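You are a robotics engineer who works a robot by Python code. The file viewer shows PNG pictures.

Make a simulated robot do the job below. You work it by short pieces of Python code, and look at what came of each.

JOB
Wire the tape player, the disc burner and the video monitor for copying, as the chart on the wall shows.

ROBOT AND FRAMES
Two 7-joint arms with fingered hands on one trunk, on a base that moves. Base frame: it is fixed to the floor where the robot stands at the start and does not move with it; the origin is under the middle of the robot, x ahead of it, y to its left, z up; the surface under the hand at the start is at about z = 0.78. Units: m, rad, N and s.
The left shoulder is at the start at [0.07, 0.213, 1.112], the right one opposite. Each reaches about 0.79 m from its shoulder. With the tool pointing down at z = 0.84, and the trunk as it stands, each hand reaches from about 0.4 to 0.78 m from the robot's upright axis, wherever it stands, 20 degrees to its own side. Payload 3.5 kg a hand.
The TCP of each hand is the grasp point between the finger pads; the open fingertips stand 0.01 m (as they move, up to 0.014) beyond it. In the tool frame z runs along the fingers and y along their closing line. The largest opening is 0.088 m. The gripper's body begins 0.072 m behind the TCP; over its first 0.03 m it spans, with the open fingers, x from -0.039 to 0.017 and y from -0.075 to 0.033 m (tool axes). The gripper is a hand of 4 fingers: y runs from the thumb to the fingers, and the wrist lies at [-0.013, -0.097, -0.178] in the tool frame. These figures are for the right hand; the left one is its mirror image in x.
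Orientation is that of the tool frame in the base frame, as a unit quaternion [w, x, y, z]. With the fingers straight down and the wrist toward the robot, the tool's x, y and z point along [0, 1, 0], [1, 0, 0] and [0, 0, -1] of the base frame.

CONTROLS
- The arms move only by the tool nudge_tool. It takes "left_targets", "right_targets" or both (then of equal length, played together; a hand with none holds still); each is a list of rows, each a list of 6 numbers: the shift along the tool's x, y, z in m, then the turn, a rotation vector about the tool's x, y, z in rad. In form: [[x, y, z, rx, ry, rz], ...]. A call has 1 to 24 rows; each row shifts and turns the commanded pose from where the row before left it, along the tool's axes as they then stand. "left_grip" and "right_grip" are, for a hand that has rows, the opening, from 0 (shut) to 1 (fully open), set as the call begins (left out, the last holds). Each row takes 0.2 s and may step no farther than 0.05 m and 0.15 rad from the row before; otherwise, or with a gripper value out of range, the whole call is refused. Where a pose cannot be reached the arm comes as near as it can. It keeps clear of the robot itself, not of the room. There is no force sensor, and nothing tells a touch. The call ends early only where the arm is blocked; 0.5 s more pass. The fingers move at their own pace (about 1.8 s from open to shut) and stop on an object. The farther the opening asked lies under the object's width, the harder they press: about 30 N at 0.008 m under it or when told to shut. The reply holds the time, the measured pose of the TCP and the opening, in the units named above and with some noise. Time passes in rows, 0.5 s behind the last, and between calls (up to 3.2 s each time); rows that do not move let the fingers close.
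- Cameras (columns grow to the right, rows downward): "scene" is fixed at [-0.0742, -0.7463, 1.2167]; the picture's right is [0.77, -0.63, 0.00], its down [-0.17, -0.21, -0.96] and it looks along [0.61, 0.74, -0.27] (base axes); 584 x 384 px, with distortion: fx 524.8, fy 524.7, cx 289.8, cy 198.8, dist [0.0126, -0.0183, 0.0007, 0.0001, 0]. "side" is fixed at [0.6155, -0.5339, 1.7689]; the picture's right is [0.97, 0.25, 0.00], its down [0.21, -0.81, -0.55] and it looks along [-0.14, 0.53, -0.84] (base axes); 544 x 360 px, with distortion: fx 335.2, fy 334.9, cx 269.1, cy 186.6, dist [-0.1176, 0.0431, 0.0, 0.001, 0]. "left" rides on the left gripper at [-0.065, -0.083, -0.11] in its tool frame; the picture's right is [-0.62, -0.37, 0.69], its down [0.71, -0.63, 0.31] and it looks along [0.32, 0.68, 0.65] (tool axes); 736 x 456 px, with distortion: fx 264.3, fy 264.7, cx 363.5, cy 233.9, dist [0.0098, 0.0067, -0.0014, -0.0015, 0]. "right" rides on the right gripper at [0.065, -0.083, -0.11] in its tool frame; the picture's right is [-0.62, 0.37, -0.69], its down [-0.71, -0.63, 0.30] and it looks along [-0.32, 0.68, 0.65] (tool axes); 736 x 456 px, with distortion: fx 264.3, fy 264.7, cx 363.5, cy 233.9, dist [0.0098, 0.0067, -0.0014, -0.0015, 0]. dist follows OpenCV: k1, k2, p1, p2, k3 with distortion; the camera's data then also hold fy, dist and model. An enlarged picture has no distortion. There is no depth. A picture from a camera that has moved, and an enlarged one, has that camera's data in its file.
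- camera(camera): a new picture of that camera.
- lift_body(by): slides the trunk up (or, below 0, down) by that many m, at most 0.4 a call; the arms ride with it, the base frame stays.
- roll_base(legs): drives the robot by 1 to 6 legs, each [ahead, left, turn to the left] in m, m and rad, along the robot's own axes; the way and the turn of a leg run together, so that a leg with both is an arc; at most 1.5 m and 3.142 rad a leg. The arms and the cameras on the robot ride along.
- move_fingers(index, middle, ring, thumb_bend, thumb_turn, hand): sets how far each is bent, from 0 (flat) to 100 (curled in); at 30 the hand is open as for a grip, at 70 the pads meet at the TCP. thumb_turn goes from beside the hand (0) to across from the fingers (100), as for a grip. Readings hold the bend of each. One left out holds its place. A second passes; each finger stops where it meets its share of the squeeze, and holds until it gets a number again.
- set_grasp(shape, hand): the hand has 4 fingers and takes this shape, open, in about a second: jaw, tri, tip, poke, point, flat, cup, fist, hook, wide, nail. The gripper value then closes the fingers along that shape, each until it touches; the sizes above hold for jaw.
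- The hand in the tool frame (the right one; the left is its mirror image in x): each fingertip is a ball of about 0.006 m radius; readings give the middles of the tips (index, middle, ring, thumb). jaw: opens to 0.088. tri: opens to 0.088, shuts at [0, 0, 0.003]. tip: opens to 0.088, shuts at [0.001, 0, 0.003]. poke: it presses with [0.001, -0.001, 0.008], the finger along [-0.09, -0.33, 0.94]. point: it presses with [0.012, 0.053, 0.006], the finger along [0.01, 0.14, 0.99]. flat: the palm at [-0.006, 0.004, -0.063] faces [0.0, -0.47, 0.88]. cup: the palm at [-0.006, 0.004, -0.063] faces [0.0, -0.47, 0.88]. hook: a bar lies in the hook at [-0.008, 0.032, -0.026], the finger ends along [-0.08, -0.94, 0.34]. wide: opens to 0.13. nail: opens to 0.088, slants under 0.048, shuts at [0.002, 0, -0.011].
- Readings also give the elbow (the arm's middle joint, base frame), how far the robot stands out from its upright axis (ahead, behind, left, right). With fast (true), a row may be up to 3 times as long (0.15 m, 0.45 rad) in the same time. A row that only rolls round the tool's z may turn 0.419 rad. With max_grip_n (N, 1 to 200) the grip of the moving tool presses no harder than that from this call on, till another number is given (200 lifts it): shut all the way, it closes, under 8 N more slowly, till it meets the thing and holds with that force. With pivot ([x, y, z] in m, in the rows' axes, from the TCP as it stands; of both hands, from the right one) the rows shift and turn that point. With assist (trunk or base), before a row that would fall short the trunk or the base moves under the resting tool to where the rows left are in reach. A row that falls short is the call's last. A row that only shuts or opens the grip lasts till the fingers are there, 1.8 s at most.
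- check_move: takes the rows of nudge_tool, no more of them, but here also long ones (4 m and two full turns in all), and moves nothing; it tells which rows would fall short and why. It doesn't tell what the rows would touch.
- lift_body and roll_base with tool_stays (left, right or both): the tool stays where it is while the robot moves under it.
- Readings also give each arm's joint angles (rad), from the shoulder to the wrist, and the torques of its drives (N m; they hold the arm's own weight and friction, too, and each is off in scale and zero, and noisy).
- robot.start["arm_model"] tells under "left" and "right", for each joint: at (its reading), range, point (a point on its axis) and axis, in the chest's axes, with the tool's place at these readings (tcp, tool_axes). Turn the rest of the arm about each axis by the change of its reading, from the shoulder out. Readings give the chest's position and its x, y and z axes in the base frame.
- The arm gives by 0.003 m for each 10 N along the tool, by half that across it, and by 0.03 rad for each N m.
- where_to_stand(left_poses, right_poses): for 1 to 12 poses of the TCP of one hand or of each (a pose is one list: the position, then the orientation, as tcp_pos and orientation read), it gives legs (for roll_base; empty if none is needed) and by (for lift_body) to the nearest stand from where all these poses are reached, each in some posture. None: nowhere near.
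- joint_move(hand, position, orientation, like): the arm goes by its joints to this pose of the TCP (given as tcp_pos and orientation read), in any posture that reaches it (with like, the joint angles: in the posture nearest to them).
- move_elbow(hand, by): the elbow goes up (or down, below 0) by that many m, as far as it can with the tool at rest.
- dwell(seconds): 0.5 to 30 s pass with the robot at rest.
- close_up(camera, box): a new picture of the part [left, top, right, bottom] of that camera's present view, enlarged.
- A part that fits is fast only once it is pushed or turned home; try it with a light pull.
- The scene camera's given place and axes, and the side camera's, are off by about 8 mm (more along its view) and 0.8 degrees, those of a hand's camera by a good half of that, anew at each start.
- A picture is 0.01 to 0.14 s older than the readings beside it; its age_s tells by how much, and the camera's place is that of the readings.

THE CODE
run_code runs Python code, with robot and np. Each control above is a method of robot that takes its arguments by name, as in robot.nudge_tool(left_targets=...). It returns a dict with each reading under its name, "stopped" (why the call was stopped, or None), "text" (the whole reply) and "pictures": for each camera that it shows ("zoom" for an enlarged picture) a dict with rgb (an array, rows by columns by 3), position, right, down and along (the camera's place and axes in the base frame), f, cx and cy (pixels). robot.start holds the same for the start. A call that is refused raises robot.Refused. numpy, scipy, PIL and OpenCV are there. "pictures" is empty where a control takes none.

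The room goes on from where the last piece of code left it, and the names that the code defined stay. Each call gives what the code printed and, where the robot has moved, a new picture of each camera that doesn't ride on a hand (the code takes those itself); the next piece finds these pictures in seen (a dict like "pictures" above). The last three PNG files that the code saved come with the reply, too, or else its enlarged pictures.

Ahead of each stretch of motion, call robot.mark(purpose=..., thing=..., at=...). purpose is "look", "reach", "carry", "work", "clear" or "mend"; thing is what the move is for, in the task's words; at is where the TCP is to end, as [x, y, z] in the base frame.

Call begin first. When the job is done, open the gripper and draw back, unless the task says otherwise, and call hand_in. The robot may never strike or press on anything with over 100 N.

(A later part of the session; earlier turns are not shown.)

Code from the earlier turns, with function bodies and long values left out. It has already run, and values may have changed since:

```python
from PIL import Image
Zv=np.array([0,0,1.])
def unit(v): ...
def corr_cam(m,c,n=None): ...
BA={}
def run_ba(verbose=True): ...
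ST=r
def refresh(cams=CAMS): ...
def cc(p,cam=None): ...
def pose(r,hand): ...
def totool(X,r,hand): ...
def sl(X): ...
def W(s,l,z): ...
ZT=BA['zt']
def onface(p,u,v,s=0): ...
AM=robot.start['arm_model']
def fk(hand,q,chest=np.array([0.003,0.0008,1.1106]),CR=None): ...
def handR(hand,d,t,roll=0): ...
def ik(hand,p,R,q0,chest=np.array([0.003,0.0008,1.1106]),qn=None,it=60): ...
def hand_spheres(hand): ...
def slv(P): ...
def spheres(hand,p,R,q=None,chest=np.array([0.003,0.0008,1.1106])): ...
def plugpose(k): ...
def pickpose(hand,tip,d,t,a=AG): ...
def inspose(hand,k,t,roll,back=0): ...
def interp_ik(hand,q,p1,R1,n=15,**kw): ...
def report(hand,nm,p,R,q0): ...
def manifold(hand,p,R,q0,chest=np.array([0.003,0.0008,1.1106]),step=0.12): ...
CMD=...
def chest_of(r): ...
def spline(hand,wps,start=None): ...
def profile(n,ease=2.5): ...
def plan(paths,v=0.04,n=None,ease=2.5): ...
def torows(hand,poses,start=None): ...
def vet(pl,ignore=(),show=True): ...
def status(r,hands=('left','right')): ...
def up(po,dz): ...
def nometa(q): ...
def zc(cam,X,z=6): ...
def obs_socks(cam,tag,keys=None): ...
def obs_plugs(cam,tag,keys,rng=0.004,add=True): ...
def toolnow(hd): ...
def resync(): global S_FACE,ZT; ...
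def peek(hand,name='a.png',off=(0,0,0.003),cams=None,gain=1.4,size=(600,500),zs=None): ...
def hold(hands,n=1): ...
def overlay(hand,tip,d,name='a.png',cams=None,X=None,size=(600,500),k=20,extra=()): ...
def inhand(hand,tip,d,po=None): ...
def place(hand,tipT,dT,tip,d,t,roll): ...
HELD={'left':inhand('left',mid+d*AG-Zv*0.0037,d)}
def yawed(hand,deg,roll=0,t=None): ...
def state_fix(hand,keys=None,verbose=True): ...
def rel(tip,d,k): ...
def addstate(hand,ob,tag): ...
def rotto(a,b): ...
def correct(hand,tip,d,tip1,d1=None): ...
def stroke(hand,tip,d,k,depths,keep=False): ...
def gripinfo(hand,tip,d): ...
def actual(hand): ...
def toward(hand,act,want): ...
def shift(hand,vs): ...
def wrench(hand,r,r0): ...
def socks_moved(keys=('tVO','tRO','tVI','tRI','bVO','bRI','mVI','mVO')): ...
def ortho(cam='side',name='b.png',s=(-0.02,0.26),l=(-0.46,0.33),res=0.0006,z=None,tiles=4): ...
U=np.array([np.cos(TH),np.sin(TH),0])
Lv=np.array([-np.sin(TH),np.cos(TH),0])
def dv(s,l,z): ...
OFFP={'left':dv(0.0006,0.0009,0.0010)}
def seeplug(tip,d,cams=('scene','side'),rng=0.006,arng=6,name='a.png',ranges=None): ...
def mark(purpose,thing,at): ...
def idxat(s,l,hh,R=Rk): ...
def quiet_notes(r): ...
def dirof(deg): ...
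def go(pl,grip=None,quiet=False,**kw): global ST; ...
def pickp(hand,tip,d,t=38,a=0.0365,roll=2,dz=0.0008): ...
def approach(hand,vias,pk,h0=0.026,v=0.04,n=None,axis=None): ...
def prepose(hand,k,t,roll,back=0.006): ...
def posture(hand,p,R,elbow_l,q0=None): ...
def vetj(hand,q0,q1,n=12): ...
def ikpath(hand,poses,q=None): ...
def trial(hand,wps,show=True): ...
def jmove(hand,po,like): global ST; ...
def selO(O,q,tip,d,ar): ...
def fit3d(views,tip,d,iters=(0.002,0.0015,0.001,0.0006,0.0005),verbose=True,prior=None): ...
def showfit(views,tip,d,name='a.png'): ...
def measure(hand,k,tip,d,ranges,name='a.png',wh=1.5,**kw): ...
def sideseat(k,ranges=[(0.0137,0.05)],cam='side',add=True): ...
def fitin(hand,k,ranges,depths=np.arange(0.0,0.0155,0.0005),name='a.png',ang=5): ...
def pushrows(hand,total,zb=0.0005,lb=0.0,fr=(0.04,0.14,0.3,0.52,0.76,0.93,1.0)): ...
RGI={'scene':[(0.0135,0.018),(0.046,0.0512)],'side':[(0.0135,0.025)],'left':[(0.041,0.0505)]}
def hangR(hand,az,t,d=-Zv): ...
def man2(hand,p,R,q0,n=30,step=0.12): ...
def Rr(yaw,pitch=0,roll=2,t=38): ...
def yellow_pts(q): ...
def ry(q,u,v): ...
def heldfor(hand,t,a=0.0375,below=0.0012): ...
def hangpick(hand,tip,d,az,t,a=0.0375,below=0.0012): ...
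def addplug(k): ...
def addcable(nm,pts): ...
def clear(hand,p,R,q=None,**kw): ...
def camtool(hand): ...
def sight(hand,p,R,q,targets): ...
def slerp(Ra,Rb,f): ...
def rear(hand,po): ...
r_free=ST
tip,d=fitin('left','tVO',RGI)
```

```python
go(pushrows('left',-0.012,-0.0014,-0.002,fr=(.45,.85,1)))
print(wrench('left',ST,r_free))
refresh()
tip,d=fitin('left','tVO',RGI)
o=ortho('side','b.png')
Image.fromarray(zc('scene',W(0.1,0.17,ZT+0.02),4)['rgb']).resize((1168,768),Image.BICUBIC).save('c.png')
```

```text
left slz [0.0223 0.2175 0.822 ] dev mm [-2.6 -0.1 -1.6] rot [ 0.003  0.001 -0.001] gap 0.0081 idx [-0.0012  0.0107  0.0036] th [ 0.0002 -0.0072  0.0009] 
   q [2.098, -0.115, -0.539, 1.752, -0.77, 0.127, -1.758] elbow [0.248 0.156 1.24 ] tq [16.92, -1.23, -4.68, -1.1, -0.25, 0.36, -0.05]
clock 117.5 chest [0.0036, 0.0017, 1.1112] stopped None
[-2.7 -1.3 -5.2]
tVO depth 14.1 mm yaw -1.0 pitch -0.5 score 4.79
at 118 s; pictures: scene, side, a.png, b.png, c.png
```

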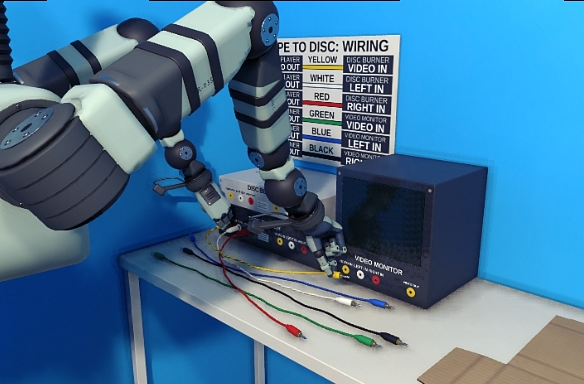

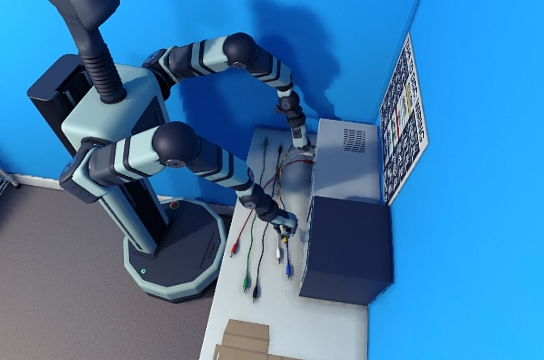

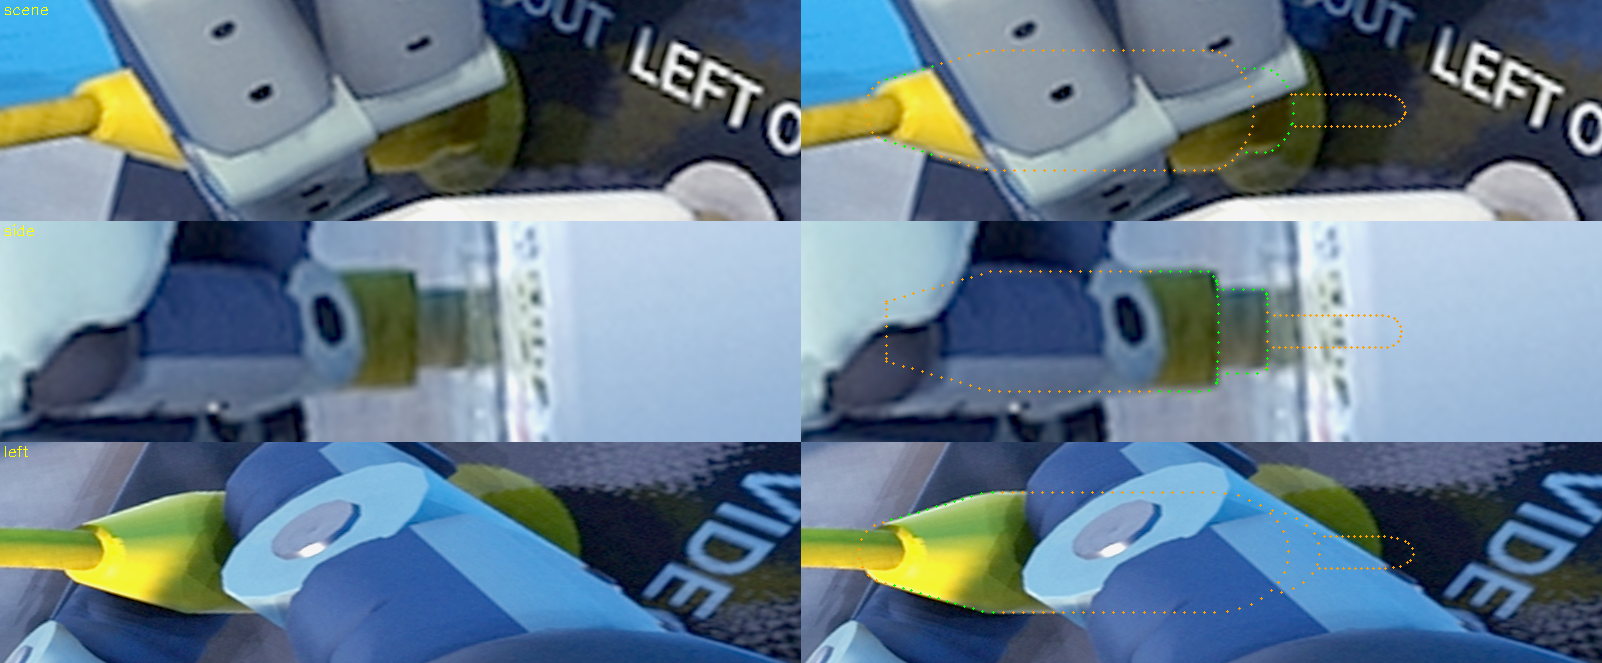

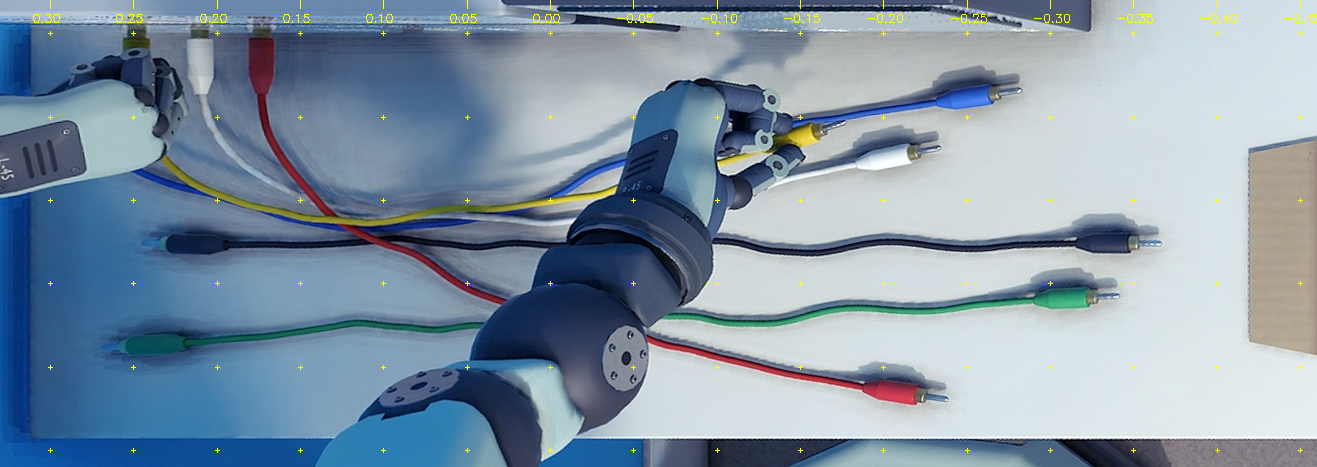

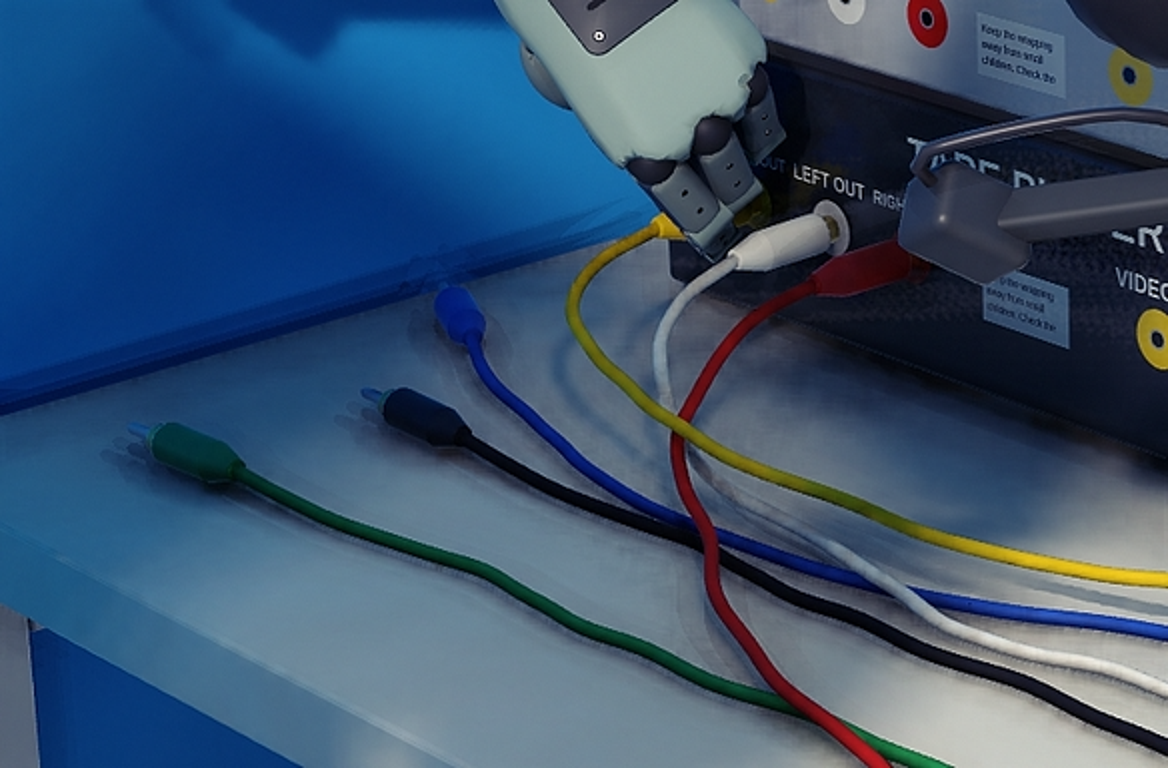

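```python
addplug('tVO')
addcable('yellow',[(0.038,.216,.04),(0.068,.211,.036),(0.094,.185,.028),(0.111,.12,.023),(0.10,0.0,0.02),(0.07,-0.14,0.045)])
tK,dK=seeplug(*plugpose('black_L'),name='a.png')
OFFP['left']=dv(0.0,0.0,0.0006)
pk=pickp('left',tK,dK); p0,R0=CMD['left']
vias=[(p0+dv(0.004,-0.006,0.022),R0),(W(0.07,0.20,ZT+0.085),slerp(R0,pk[1],0.35))]
pl={'left':approach('left',vias,pk,v=0.046)}; vet(pl)
q=ikpath('left',pl['left']); print(sl(fk('left',q,chest_of(ST))[2][3]))
for po in pl['left']: print(sl(po[0]).round(3),end=' ')
# onward
q2,_=interp_ik('left',q,*place('left',*heldfor('left',38),BA['sock']['bRO']-U*0.007,U,38,14),n=30,chest=chest_of(ST)); print(q2.round(2),sl(fk('left',q2,chest_of(ST))[2][3]))
```

```text
plug tip [0.1253 0.2425 0.7868] yaw 88.0 moved [ 0.6  0.7 -1.7] score 3.39
left 17 rows; ikerr 0.0001 q [ 2.05 -0.4   0.13  2.04  0.77  0.31  0.4 ] {'tape': (13, 9, 0), 'burner': (15, 9, 0), 'wallL': (19, 22, 0), 'table': (1, 0, 16), 'tLO': (4, 2, 0), 'tRO': (27, 3, 0), 'red': (24, 4, 16), 'white': (7, 2, 0), 'tVO': (2, 0, 0), 'yellow': (-7, 3, 15)} | ['every row is in reach']
[0.2728 0.0595 1.2108]
[0.026 0.215 0.834] [0.039 0.207 0.855] [0.049 0.203 0.861] [0.057 0.201 0.864] [0.065 0.2   0.865] [0.073 0.2   0.866] [0.081 0.2   0.865] [0.089 0.201 0.864] [0.096 0.201 0.862] [0.104 0.202 0.859] [0.111 0.203 0.855] [0.118 0.203 0.85 ] [0.125 0.204 0.839] [0.127 0.204 0.815] [0.127 0.204 0.803] [0.127 0.204 0.794] [0.127 0.204 0.789] [ 2.4   0.02 -0.2   1.97 -0.58  0.13 -1.8 ] [0.2907 0.1942 1.3094]
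at 118 s; pictures: scene, side, a.png
```

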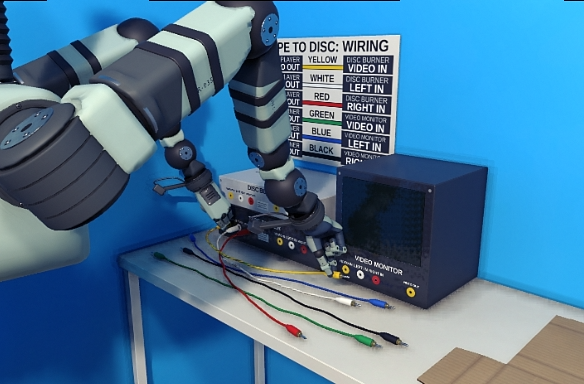

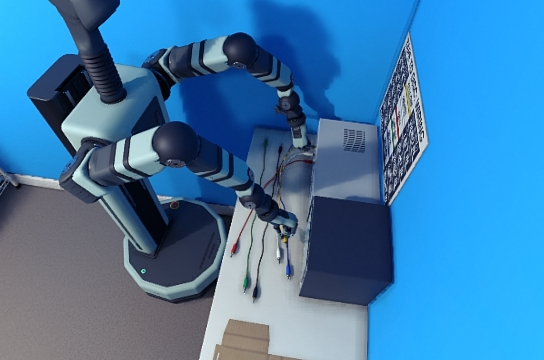

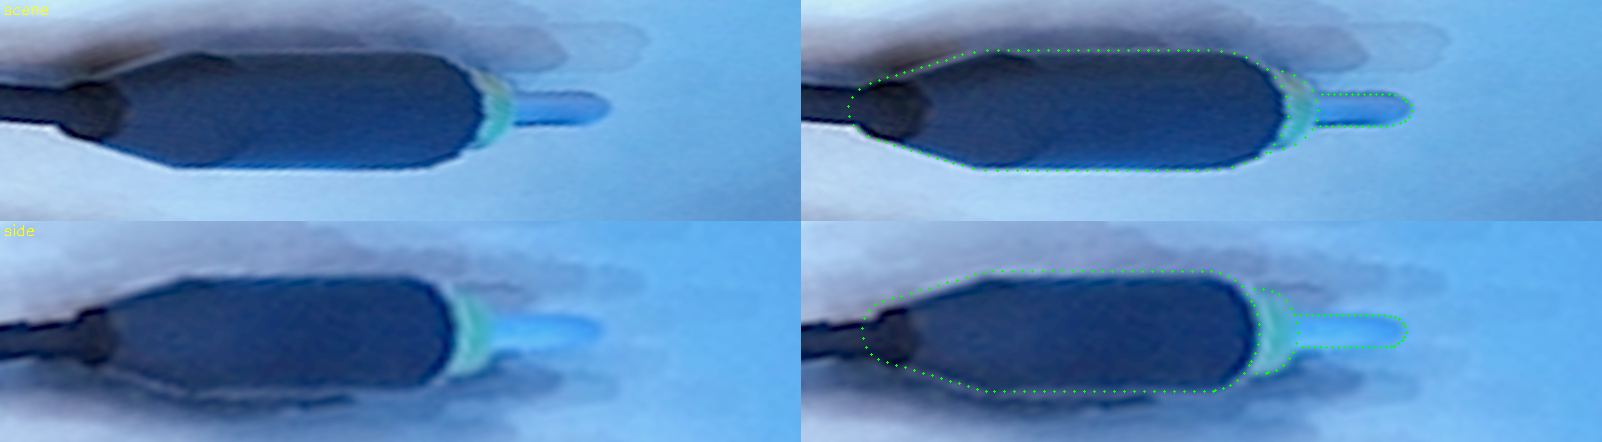

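```python
mark('clear','yellow plug in tape player VIDEO OUT',vias[0][0])
go(shift('left',[U*0.0015,U*0.0015+Zv*0.001]),grip={'left':0.21},quiet=True)
p0,R0=CMD['left']
vias=[(p0+dv(0.005,-0.006,0.022),R0),(W(0.07,0.20,ZT+0.085),slerp(R0,pk[1],0.35))]
pl={'left':approach('left',vias,pk,v=0.046)}
mark('reach','black lead, left-hand plug',pk[0])
go(pl,grip={'left':0.23})
refresh()
RT={'scene':[(0,0.052)],'side':[(0,0.024)],'left':[(0.04,0.052)]}
tK,dK=seeplug(tK,dK,cams=('side','left'),rng=0.002,arng=2,ranges=RT,name='b.png')
gripinfo('left',tK,dK); overlay('left',tK,dK,'a.png')
q_,tt,dd,_=sideseat('tVO')
```

```text
left slz [0.1262 0.2046 0.7893] dev mm [-0.4  0.3  0.2] rot [ 0.001  0.    -0.003] gap 0.0208 idx [0.0006 0.016  0.003 ] th [ 0.0002 -0.0171  0.0029] 
   q [2.004, -0.171, 0.33, 2.035, 1.037, 0.389, 0.311] elbow [0.245 0.115 1.208] tq [13.43, 1.39, -0.78, 0.22, 0.51, 0.19, -0.03]
clock 122.1 chest [0.0048, -0.0, 1.1122] stopped None
plug tip [0.1249 0.2423 0.7868] yaw 88.0 moved [-0.1 -0.4  0. ] score 1.66
in hand [28.2218  0.261  26.3272] [ 0.7866 -0.0014  0.6174]
   index a 36.2 up 1.3 lat -15.7 r 15.7
   thumb a 36.5 up 1.1 lat 17.4 r 17.4
tVO side axial 0.60 lateral -0.05 mm, angle 0.4, score 4.80
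at 122 s; pictures: scene, side, b.png, a.png
```

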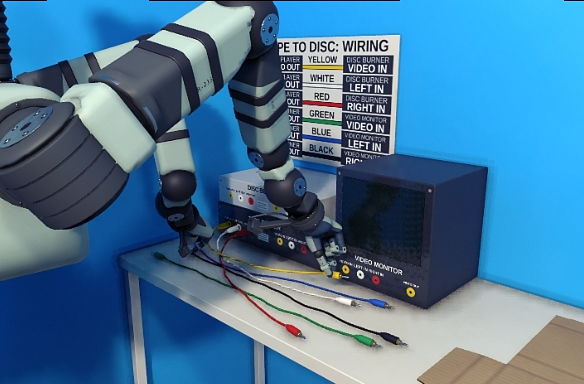

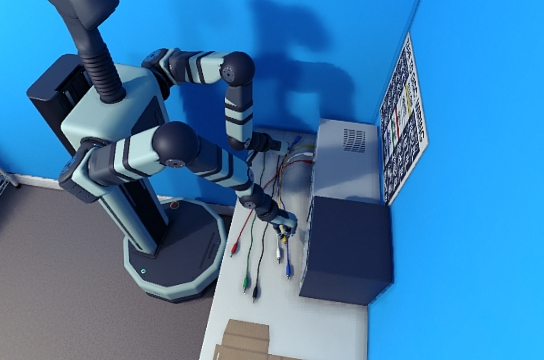

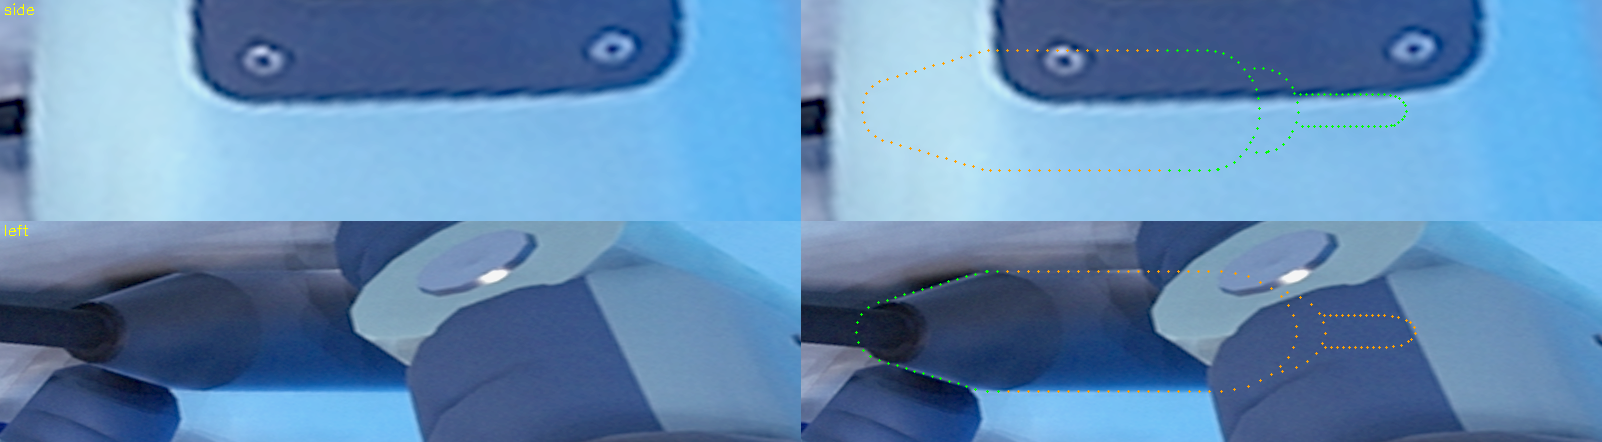

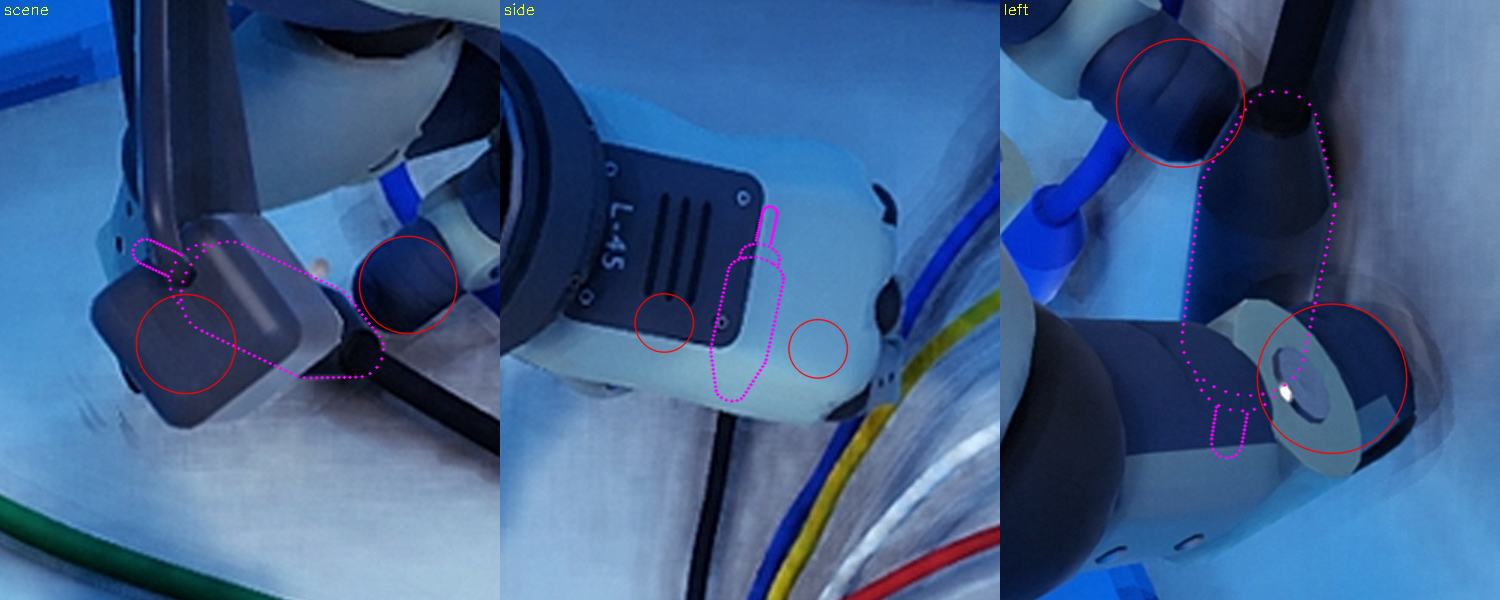

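```python
r0=ST
go(shift('left',[dv(-0.0004,0,-0.001)]),grip={'left':0.0},max_grip_n=6)
print(wrench('left',ST,r0))
refresh()
tK,dK=seeplug(tK,dK,cams=('left',),rng=0.002,arng=0.1,ranges={'left':[(0.033,0.052)]},name='b.png')
HL=gripinfo('left',tK,dK); overlay('left',tK,dK,'a.png')
# wall and posture at the burner sockets
ch=chest_of(ST)
for k,rolls in (('bRO',(8,12,15)),('bLO',(12,16,20)),('bVO',(20,23,26))):
  for roll in rolls:
    p,R=place('left',*HL,BA['sock'][k]+U*0.014,U,38,roll); out=[]
    for el in (0.14,0.2,0.24):
        q=posture('left',p,R,el); c=clear('left',p,R,q,chest=ch); out.append((float(round(sl(fk('left',q,ch)[2][3])[1],3)),c['wallL']))
    print(k,roll,out,c['burner'])
```

```text
left slz [0.1248 0.2038 0.7904] dev mm [-1.4 -0.5  2.3] rot [ 0.001 -0.005 -0.005] gap 0.0061 idx [0.0003 0.0119 0.004 ] th [ 0.0005 -0.0104  0.003 ] 
   q [2.004, -0.171, 0.326, 2.03, 1.037, 0.391, 0.307] elbow [0.245 0.115 1.208] tq [11.18, 1.34, -0.66, 1.58, -0.03, -0.48, -0.02]
clock 122.8 chest [0.0045, -0.0005, 1.1122] stopped None
[-2.9 -0.9  2.7]
plug tip [0.1234 0.2419 0.7868] yaw 88.2 moved [-0.4 -1.6  0.2] score 2.28
in hand [27.5764 -0.7259 26.2902] [ 0.7863 -0.0076  0.6177]
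   index a 35.3 up 0.7 lat -12.4 r 12.4
   thumb a 35.6 up 1.6 lat 9.9 r 10.1
bRO 8 [(0.141, (30, 22)), (0.199, (28, 22)), (0.241, (19, 23))] (13, 9)
bRO 12 [(0.14, (45, 22)), (0.2, (44, 22)), (0.242, (18, 23))] (13, 9)
bRO 15 [(0.141, (52, 27)), (0.197, (52, 27)), (0.24, (20, 23))] (13, 9)
bLO 12 [(0.141, (9, 22)), (0.2, (8, 22)), (0.241, (8, 22))] (13, 9)
bLO 16 [(0.142, (25, 22)), (0.2, (23, 22)), (0.241, (19, 23))] (13, 9)
bLO 20 [(0.139, (41, 22)), (0.199, (40, 22)), (0.241, (19, 23))] (13, 9)
bVO 20 [(0.14, (5, 22)), (0.199, (4, 22)), (0.239, (4, 22))] (13, 9)
bVO 23 [(0.139, (17, 22)), (0.2, (16, 22)), (0.241, (16, 22))] (13, 9)
bVO 26 [(0.142, (29, 22)), (0.2, (28, 22)), (0.242, (18, 23))] (13, 9)
at 123 s; pictures: scene, side, b.png, a.png
```

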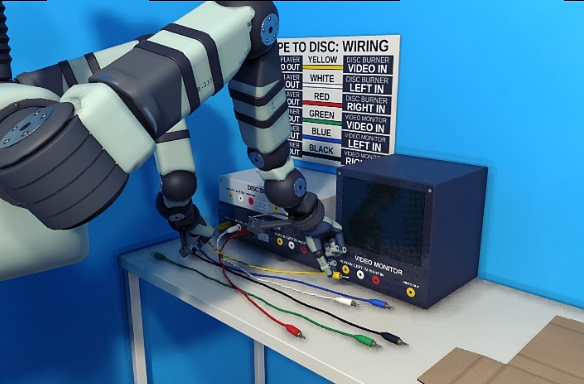

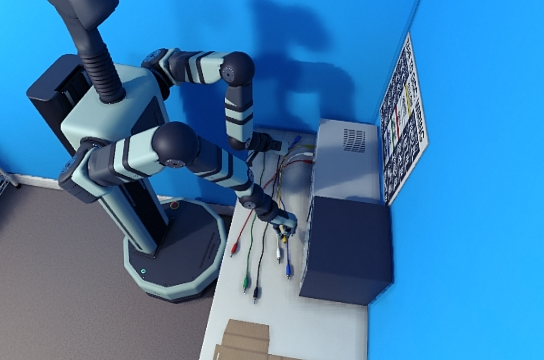

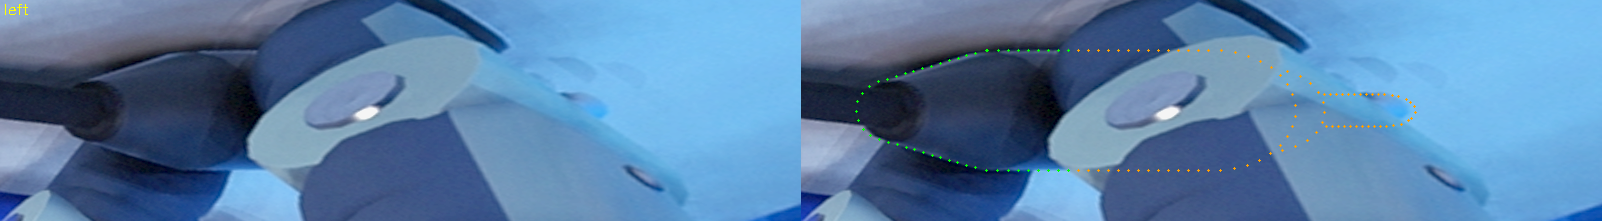

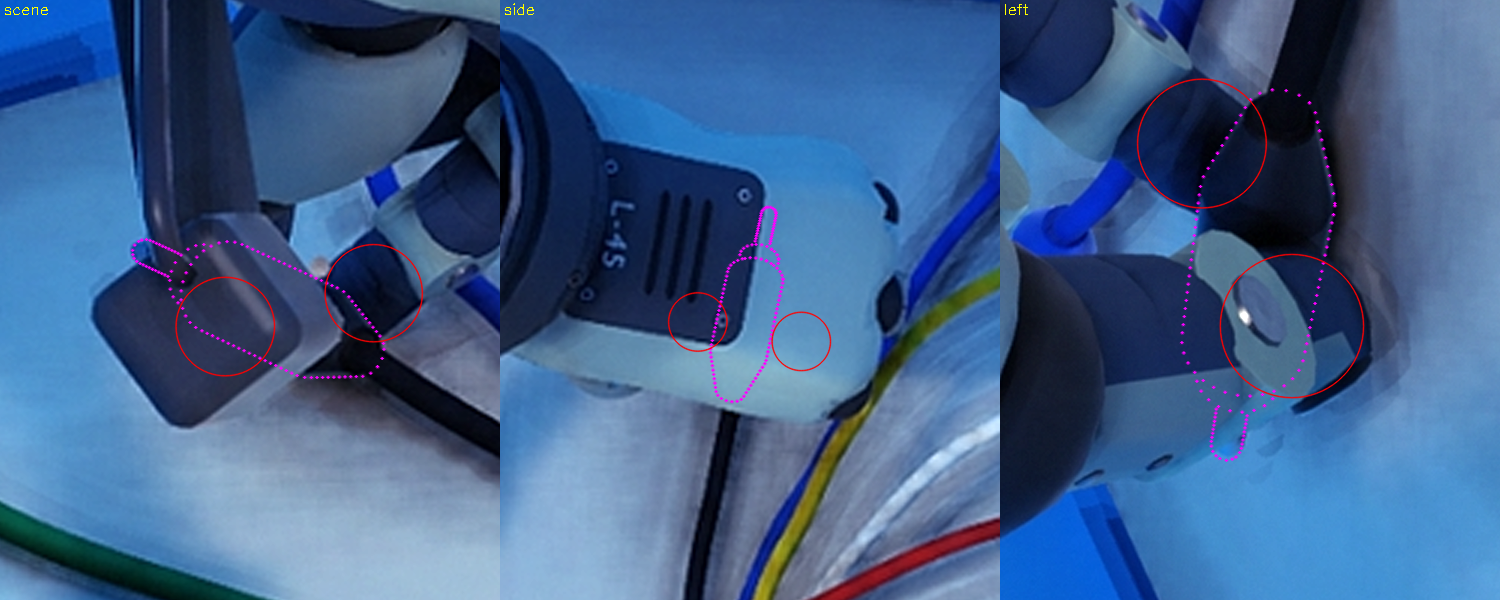

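```python
r_=robot.camera(camera='left'); print([k for k in r_.keys()]); print(r_['text'][:600])
refresh()
tK,dK=seeplug(tK,dK,cams=('left',),rng=0.002,arng=0.1,ranges={'left':[(0.033,0.052)]},name='b.png')
overlay('left',tK,dK,'a.png')
```

```text
['stopped', 'text', 'taken', 'pictures']
taken
plug tip [0.1229 0.2418 0.7868] yaw 87.5 moved [-0.1 -0.2 -0.7] score 2.34
at 123 s; pictures: b.png, a.png
```

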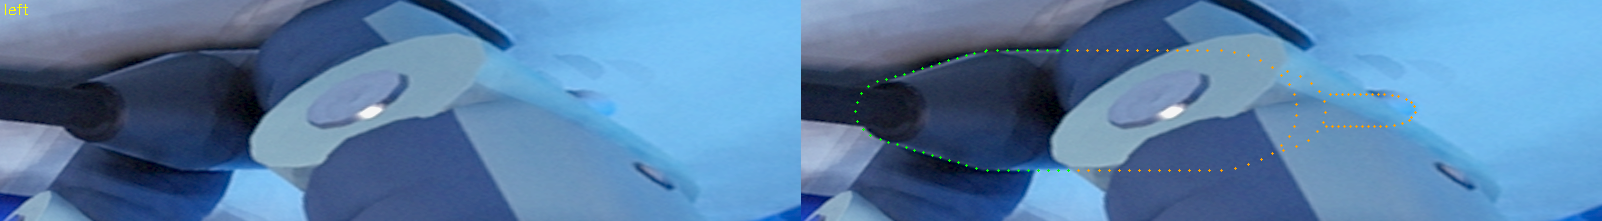

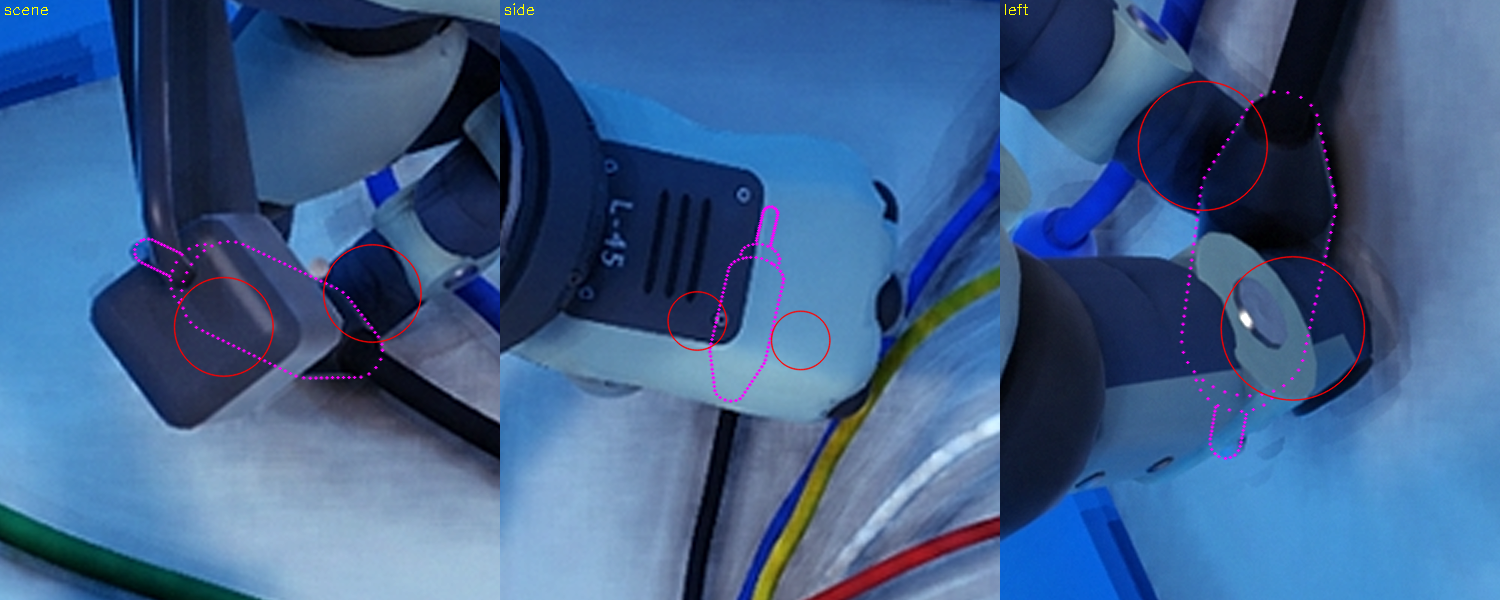

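```python
HELD['left']=(np.array([0.0272,-0.0015,0.0265]),unit([0.785,-0.035,0.618]))
p0,R0=CMD['left']; pre=prepose('left','bRO',38,12,back=0.007)
wps=[(p0+dv(0.001,-0.002,0.03),R0),(W(0.105,0.17,ZT+0.092),slerp(R0,pre[1],0.45)),(W(0.065,0.138,ZT+0.116),slerp(R0,pre[1],0.93)),pre]
pl=plan({'left':wps},v=0.046); vet(pl)
q=np.array(ST['left_joint angles'])
for po in pl['left']:
    q,_=ik('left',*po,q,ch); print(sl(po[0]).round(3),q.round(2),sl(fk('left',q,ch)[2][3]).round(3))
q0=np.array(ST['left_joint angles'])
q1=posture('left',*pre,0.15); vetj('left',q0,q1)
```

```text
left 15 rows; ikerr 0.0001 q [ 2.4   0.48  0.19  1.98 -0.11  0.03 -2.07] {'burner': (34, 9, 14), 'wallL': (-55, 23, 12), 'table': (10, 0, 0), 'red': (31, 4, 0), 'white': (14, 3, 0), 'yellow': (-3, 3, 0)} | ['every row is in reach']
[0.127 0.204 0.799] [ 2.03 -0.16  0.34  2.05  1.03  0.38  0.3 ] [0.246 0.116 1.216]
[0.126 0.199 0.831] [ 2.14 -0.15  0.37  2.11  1.02  0.34  0.25] [0.259 0.122 1.247]
[0.123 0.192 0.847] [ 2.21 -0.12  0.38  2.18  0.98  0.41  0.13] [0.268 0.129 1.266]
[0.119 0.187 0.856] [ 2.26 -0.09  0.38  2.22  0.91  0.5  -0.  ] [0.272 0.139 1.277]
[0.115 0.182 0.861] [ 2.29 -0.04  0.36  2.25  0.83  0.58 -0.18] [0.275 0.154 1.286]
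[0.111 0.177 0.866] [ 2.32  0.03  0.35  2.27  0.73  0.64 -0.39] [0.278 0.175 1.295]
[0.106 0.172 0.871] [ 2.36  0.11  0.32  2.29  0.59  0.68 -0.65] [0.282 0.202 1.301]
[0.102 0.166 0.877] [ 2.39  0.21  0.29  2.29  0.44  0.68 -0.94] [0.287 0.231 1.306]
[0.097 0.161 0.882] [ 2.42  0.3   0.26  2.28  0.29  0.64 -1.22] [0.293 0.259 1.306]
[0.092 0.155 0.886] [ 2.43  0.38  0.23  2.26  0.16  0.57 -1.47] [0.299 0.282 1.305]
[0.085 0.15  0.89 ] [ 2.45  0.43  0.2   2.23  0.07  0.47 -1.67] [0.304 0.299 1.302]
[0.077 0.145 0.893] [ 2.45  0.47  0.19  2.18 -0.01  0.34 -1.84] [0.306 0.31  1.299]
[0.067 0.139 0.896] [ 2.44  0.49  0.18  2.11 -0.06  0.2  -1.97] [0.305 0.315 1.295]
[0.051 0.134 0.898] [ 2.41  0.49  0.18  2.01 -0.1   0.07 -2.05] [0.3   0.314 1.29 ]
[0.045 0.133 0.899] [ 2.4   0.48  0.19  1.98 -0.11  0.03 -2.07] [0.298 0.312 1.287]
q1 [ 2.32 -0.13 -0.43  1.93 -0.89  0.16 -1.75] {'tape': (37, 9, np.float64(0.83)), 'burner': (34, 9, np.float64(0.92)), 'wallL': (41, 22, np.float64(1.0)), 'table': (-19, 0, np.float64(0.33)), 'tLO': (18, 9, np.float64(0.58)), 'tRO': (12, 9, np.float64(0.67)), 'red': (-4, 3, np.float64(0.67)), 'white': (-8, 9, np.float64(0.5)), 'tVO': (40, 9, np.float64(0.42)), 'yellow': (-7, 3, np.float64(0.0))}
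[[  0.125   0.204   0.793   0.039]
 [  0.124   0.207   0.778  -0.794]
 [  0.116   0.202   0.774  -4.404]
 [  0.101   0.191   0.783  -8.76 ]
 [  0.082   0.174   0.806 -11.017]
 [  0.061   0.154   0.845  -8.484]
 [  0.045   0.133   0.899  -0.   ]]
at 123 s; pictures: scene, side
```

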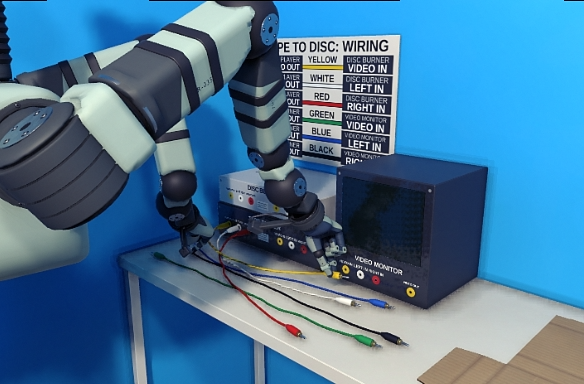

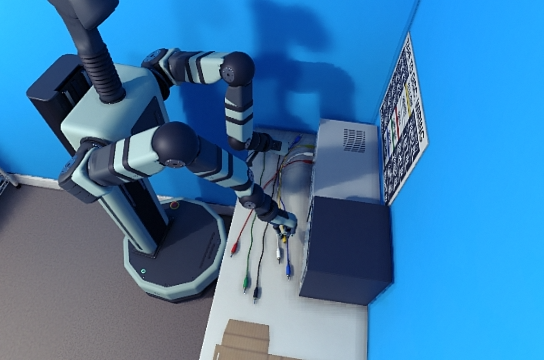

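```python
def vetj(hand,q0,q1,n=12,lim=45):
    ch=chest_of(ST); worst={}; path=[]
    for w in np.linspace(0,1,n+1):
        q=q0+(q1-q0)*w; p,R,pts,_=fk(hand,q,ch); tp=p+R@HELD[hand][0]; path.append(np.r_[sl(p),sl(tp),np.degrees(np.arcsin((R@HELD[hand][1])[2]))])
        for k,c in clear(hand,p,R,q,chest=ch).items():
            if c[0]<worst.get(k,(999,))[0]: worst[k]=(*c,float(round(w,2)))
    print('q1',q1.round(2),{k:c for k,c in worst.items() if c[0]<lim}); print(np.array(path)[::2].round(3))
pre=prepose('left','bRO',38,12,back=0.008)
for f,h in ((0.2,0.11),(0.3,0.11)):
    wps=[(p0+dv(0.001,-0.002,0.03),R0),(W(0.112,0.175,ZT+h),slerp(R0,pre[1],f))]
    pl=plan({'left':wps},v=0.04); vet(pl); qa=ikpath('left',pl['left']); print(sl(fk('left',qa,ch)[2][3]))
    q1=posture('left',*pre,0.13); vetj('left',qa,q1)
```

```text
left 6 rows; ikerr 0.0001 q [ 2.38 -0.05  0.43  2.23  0.89  0.41 -0.11] {'table': (9, 0, 0), 'red': (30, 4, 0), 'white': (14, 3, 0), 'yellow': (-4, 3, 0)} | ['every row is in reach']
[0.292 0.151 1.306]
q1 [ 2.29 -0.2  -0.51  1.93 -0.98  0.19 -1.71] {'tape': (42, 0, 0.92), 'burner': (35, 9, 0.92), 'wallL': (41, 22, 1.0), 'table': (42, 0, 0.5), 'tLO': (38, 1, 0.75), 'tRO': (24, 0, 0.75), 'red': (11, 0, 0.58), 'white': (12, 0, 0.5), 'yellow': (16, 0, 0.42)}
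[[ 0.112  0.175  0.891  0.101  0.211  0.888  1.184]
 [ 0.113  0.176  0.859  0.098  0.211  0.854 -1.759]
 [ 0.106  0.173  0.84   0.086  0.205  0.832 -5.408]
 [ 0.093  0.167  0.834  0.068  0.193  0.825 -8.262]
 [ 0.076  0.158  0.843  0.045  0.178  0.833 -8.818]
 [ 0.059  0.147  0.864  0.023  0.158  0.857 -6.085]
 [ 0.046  0.133  0.899  0.008  0.134  0.895 -0.   ]]
left 8 rows; ikerr 0.0001 q [ 2.4   0.02  0.4   2.28  0.8   0.54 -0.31] {'table': (8, 0, 0), 'red': (29, 4, 0), 'white': (13, 3, 0), 'yellow': (-5, 3, 0)} | ['every row is in reach']
[0.2925 0.1744 1.3114]
q1 [ 2.29 -0.2  -0.51  1.93 -0.98  0.19 -1.71] {'tape': (41, 0, 0.92), 'burner': (35, 9, 0.92), 'wallL': (41, 22, 1.0), 'tLO': (38, 0, 0.58), 'tRO': (25, 0, 0.67), 'red': (14, 0, 0.58), 'white': (17, 0, 0.42), 'yellow': (21, 0, 0.42)}
[[ 0.112  0.175  0.891  0.095  0.209  0.888  1.624]
 [ 0.111  0.176  0.861  0.092  0.209  0.856 -1.602]
 [ 0.104  0.173  0.844  0.081  0.203  0.837 -4.831]
 [ 0.09   0.167  0.839  0.063  0.193  0.831 -7.042]
 [ 0.073  0.159  0.847  0.042  0.178  0.839 -7.254]
 [ 0.057  0.148  0.868  0.021  0.158  0.861 -4.878]
 [ 0.046  0.133  0.899  0.008  0.134  0.895 -0.   ]]
at 123 s; pictures: scene, side
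```

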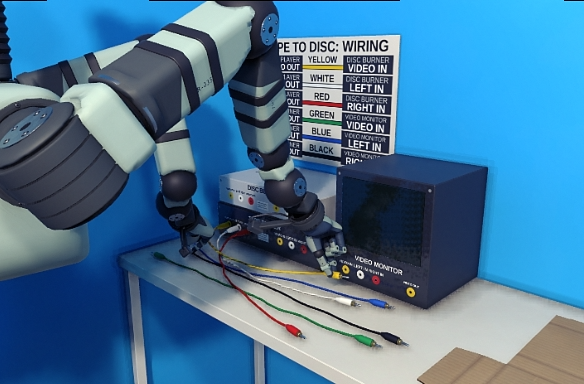

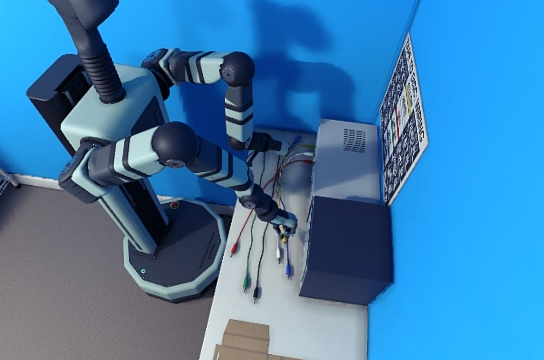

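```python
def jpath(hand,qa,qb,n=12):
    ch=chest_of(ST); return np.array([sl(fk(hand,qa+(qb-qa)*w,ch)[0]) for w in np.linspace(0,1,n+1)])
for f in (0.35,0.45,0.55):
  for (s_,l_,h) in ((0.105,0.16,0.12),(0.08,0.16,0.12),(0.08,0.13,0.12)):
    wps=[(p0+dv(0.001,-0.002,0.03),R0),(W(s_,l_,ZT+h),slerp(R0,pre[1],f))]
    pl=plan({'left':wps},v=0.04); qa=ikpath('left',pl['left']); out=[]
    for el in (0.13,0.18):
        q1=posture('left',*pre,el); P=jpath('left',qa,q1); out.append(round(float(min(P[0,2],P[-1,2])-P[:,2].min()),3))
    print(f,s_,l_,'elbow %.3f'%sl(fk('left',qa,ch)[2][3])[1],qa.round(2),out)
print(np.array(AM['left']['axis']).round(2))
```

```text
0.35 0.105 0.16 elbow 0.182 [ 2.43  0.05  0.42  2.27  0.75  0.52 -0.43] [0.052, 0.04]
0.35 0.08 0.16 elbow 0.187 [ 2.41  0.06  0.39  2.17  0.69  0.48 -0.53] [0.048, 0.036]
0.35 0.08 0.13 elbow 0.160 [ 2.39 -0.02  0.45  2.13  0.74  0.43 -0.45] [0.051, 0.038]
0.45 0.105 0.16 elbow 0.217 [ 2.45  0.16  0.38  2.31  0.61  0.6  -0.72] [0.046, 0.034]
0.45 0.08 0.16 elbow 0.219 [ 2.43  0.17  0.35  2.21  0.55  0.55 -0.8 ] [0.041, 0.03]
0.45 0.08 0.13 elbow 0.189 [ 2.41  0.07  0.42  2.18  0.61  0.51 -0.69] [0.046, 0.033]
0.55 0.105 0.16 elbow 0.260 [ 2.47  0.3   0.34  2.33  0.45  0.62 -1.07] [0.039, 0.028]
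0.55 0.08 0.16 elbow 0.256 [ 2.45  0.29  0.31  2.23  0.39  0.56 -1.12] [0.035, 0.024]
0.55 0.08 0.13 elbow 0.223 [ 2.43  0.19  0.38  2.21  0.46  0.54 -0.99] [0.04, 0.028]
[[ 0.   -1.   -0.  ]
 [-0.98  0.    0.17]
 [-0.17  0.04 -0.98]
 [-0.36  0.93  0.1 ]
 [ 0.58  0.14  0.81]
 [ 0.11 -0.99  0.09]
 [-0.61 -0.    0.8 ]]
at 123 s; pictures: none, as the robot has not moved
```

```python
wps=[(p0+dv(0.001,-0.002,0.03),R0),(W(0.088,0.142,ZT+0.098),slerp(R0,pre[1],0.44))]
pl=plan({'left':wps},v=0.044); pl['left']=[(p0+Zv*0.0012,R0),(p0+Zv*0.003,R0)]+pl['left']; vet(pl)
mark('carry','black plug to disc burner RIGHT OUT',pre[0])
go(pl,max_grip_n=10)
refresh()
qa=np.array(ST['left_joint angles']); q1=posture('left',*pre,0.175); vetj('left',qa,q1)
p,R=toolnow('left'); tip=p+R@HELD['left'][0]; d=R@HELD['left'][1]
overlay('left',tip,d,'a.png')
```

```text
left 11 rows; ikerr 0.0001 q [ 2.36  0.06  0.38  2.2   0.6   0.59 -0.65] {'table': (1, 0, 0), 'red': (24, 4, 0), 'white': (12, 5, 0), 'yellow': (-8, 3, 1)} | ['every row is in reach']
left slz [0.087  0.1417 0.8805] dev mm [-1.  -0.3  1.7] rot [ 0.003 -0.004 -0.002] gap 0.0003 idx [-0.0001  0.009   0.0046] th [ 0.0011 -0.01    0.0031] 
   q [2.368, 0.051, 0.382, 2.211, 0.609, 0.59, -0.642] elbow [0.29  0.182 1.302] tq [13.21, 0.74, 0.19, -1.12, 0.12, 0.41, -0.03]
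clock 125.8 chest [0.0047, 0.0005, 1.1123] stopped None
q1 [ 2.36 -0.04 -0.32  1.95 -0.76  0.13 -1.8 ] {'tape': (41, 0, 0.92), 'burner': (35, 9, 0.83), 'wallL': (40, 22, 1.0), 'tRO': (30, 0, 0.58), 'red': (23, 0, 0.42), 'white': (37, 1, 0.42), 'yellow': (42, 1, 0.42)}
[[ 0.089  0.142  0.882  0.065  0.172  0.88   2.344]
 [ 0.087  0.145  0.865  0.061  0.173  0.861 -0.403]
 [ 0.082  0.146  0.856  0.053  0.17   0.85  -2.928]
 [ 0.073  0.144  0.855  0.042  0.165  0.848 -4.633]
 [ 0.063  0.141  0.862  0.029  0.156  0.855 -4.933]
 [ 0.053  0.137  0.877  0.017  0.146  0.87  -3.421]
 [ 0.046  0.133  0.899  0.008  0.134  0.895 -0.   ]]
at 126 s; pictures: scene, side, a.png
```

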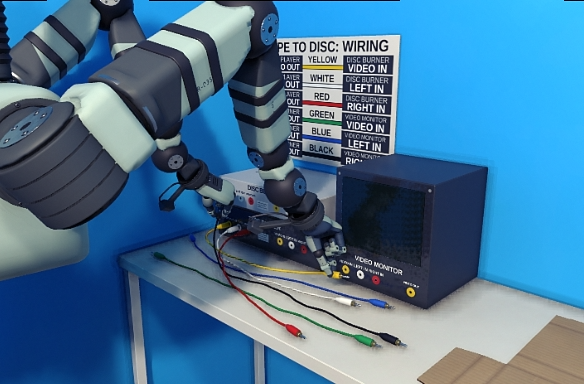

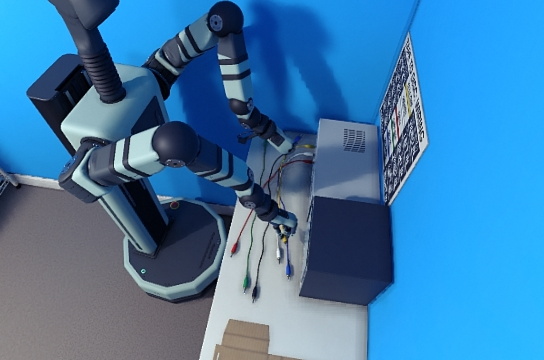

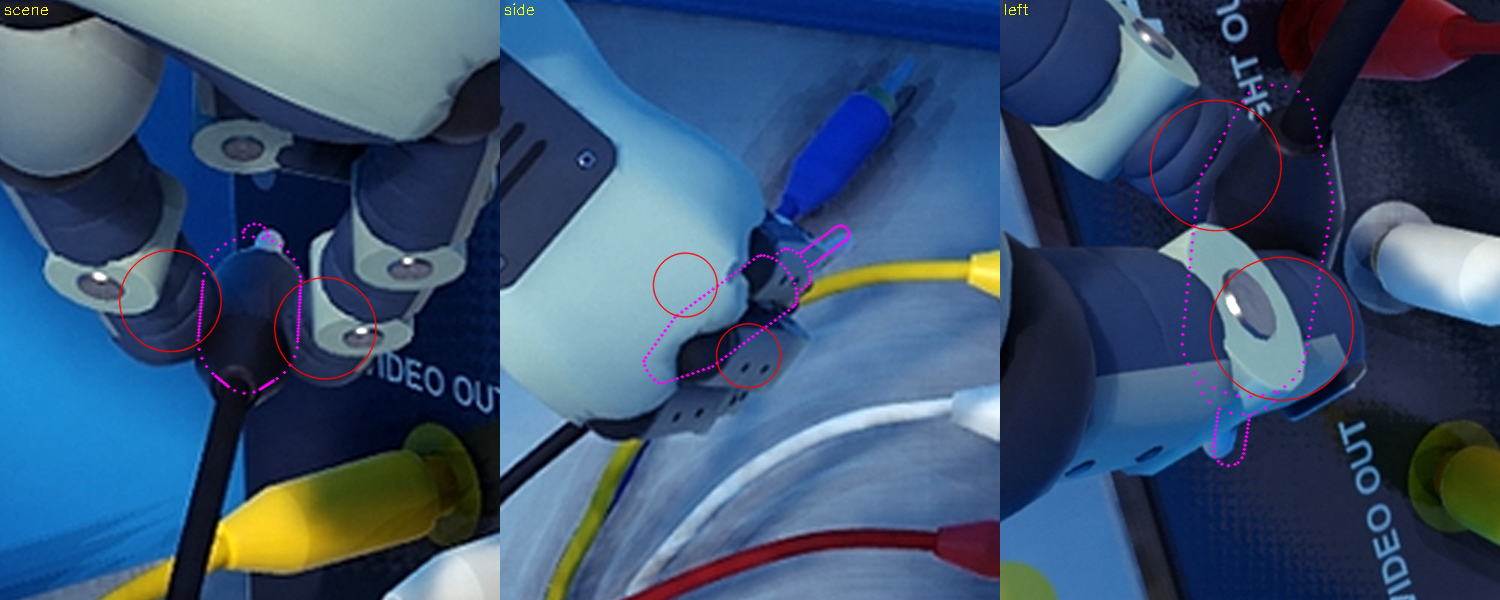

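```python
RK={'scene':[(0,0.006),(0.0185,0.024),(0.041,0.0515)],'side':[(0,0.013)],'left':[(0.038,0.0515),(0,0.005)]}
t2,d2=measure('left',None,tip+d*0.002-Zv*0.001,d,RK,name='a.png',iters=(0.003,0.002,0.002,0.0015,0.001,0.0006,0.0005))
gripinfo('left',t2,d2); overlay('left',t2,d2,'b.png')
Image.fromarray(zc('scene',W(0.1,0.12,ZT+0.05),4)['rgb']).resize((1168,768),Image.BICUBIC).save('c.png')
```

```text
state fix left ['bVO', 'bVI', 'bLI', 'bRI', 'tVI', 'tLI', 'tRI'] [-1.6 -1.3 -0.6  0.2  0.6 -1.3] res [ 0.1  0.1  0.1 -0.2  0.2  0.1 -0.  -0.5 -0.1  0.1 -0.1 -0.1 -0.   0.1]
fit [('scene', 181, 199, 0.13), ('side', 108, 112, 0.35), ('left', 131, 153, 0.11)] sd [0.04 0.05 0.03 0.03 0.03]
in hand [28.9392  0.6659 27.6156] [0.8124 0.0173 0.5829]
   index a 36.9 up 1.8 lat -9.0 r 9.1
   thumb a 37.1 up 3.7 lat 10.0 r 10.7
at 126 s; pictures: a.png, b.png, c.png
```

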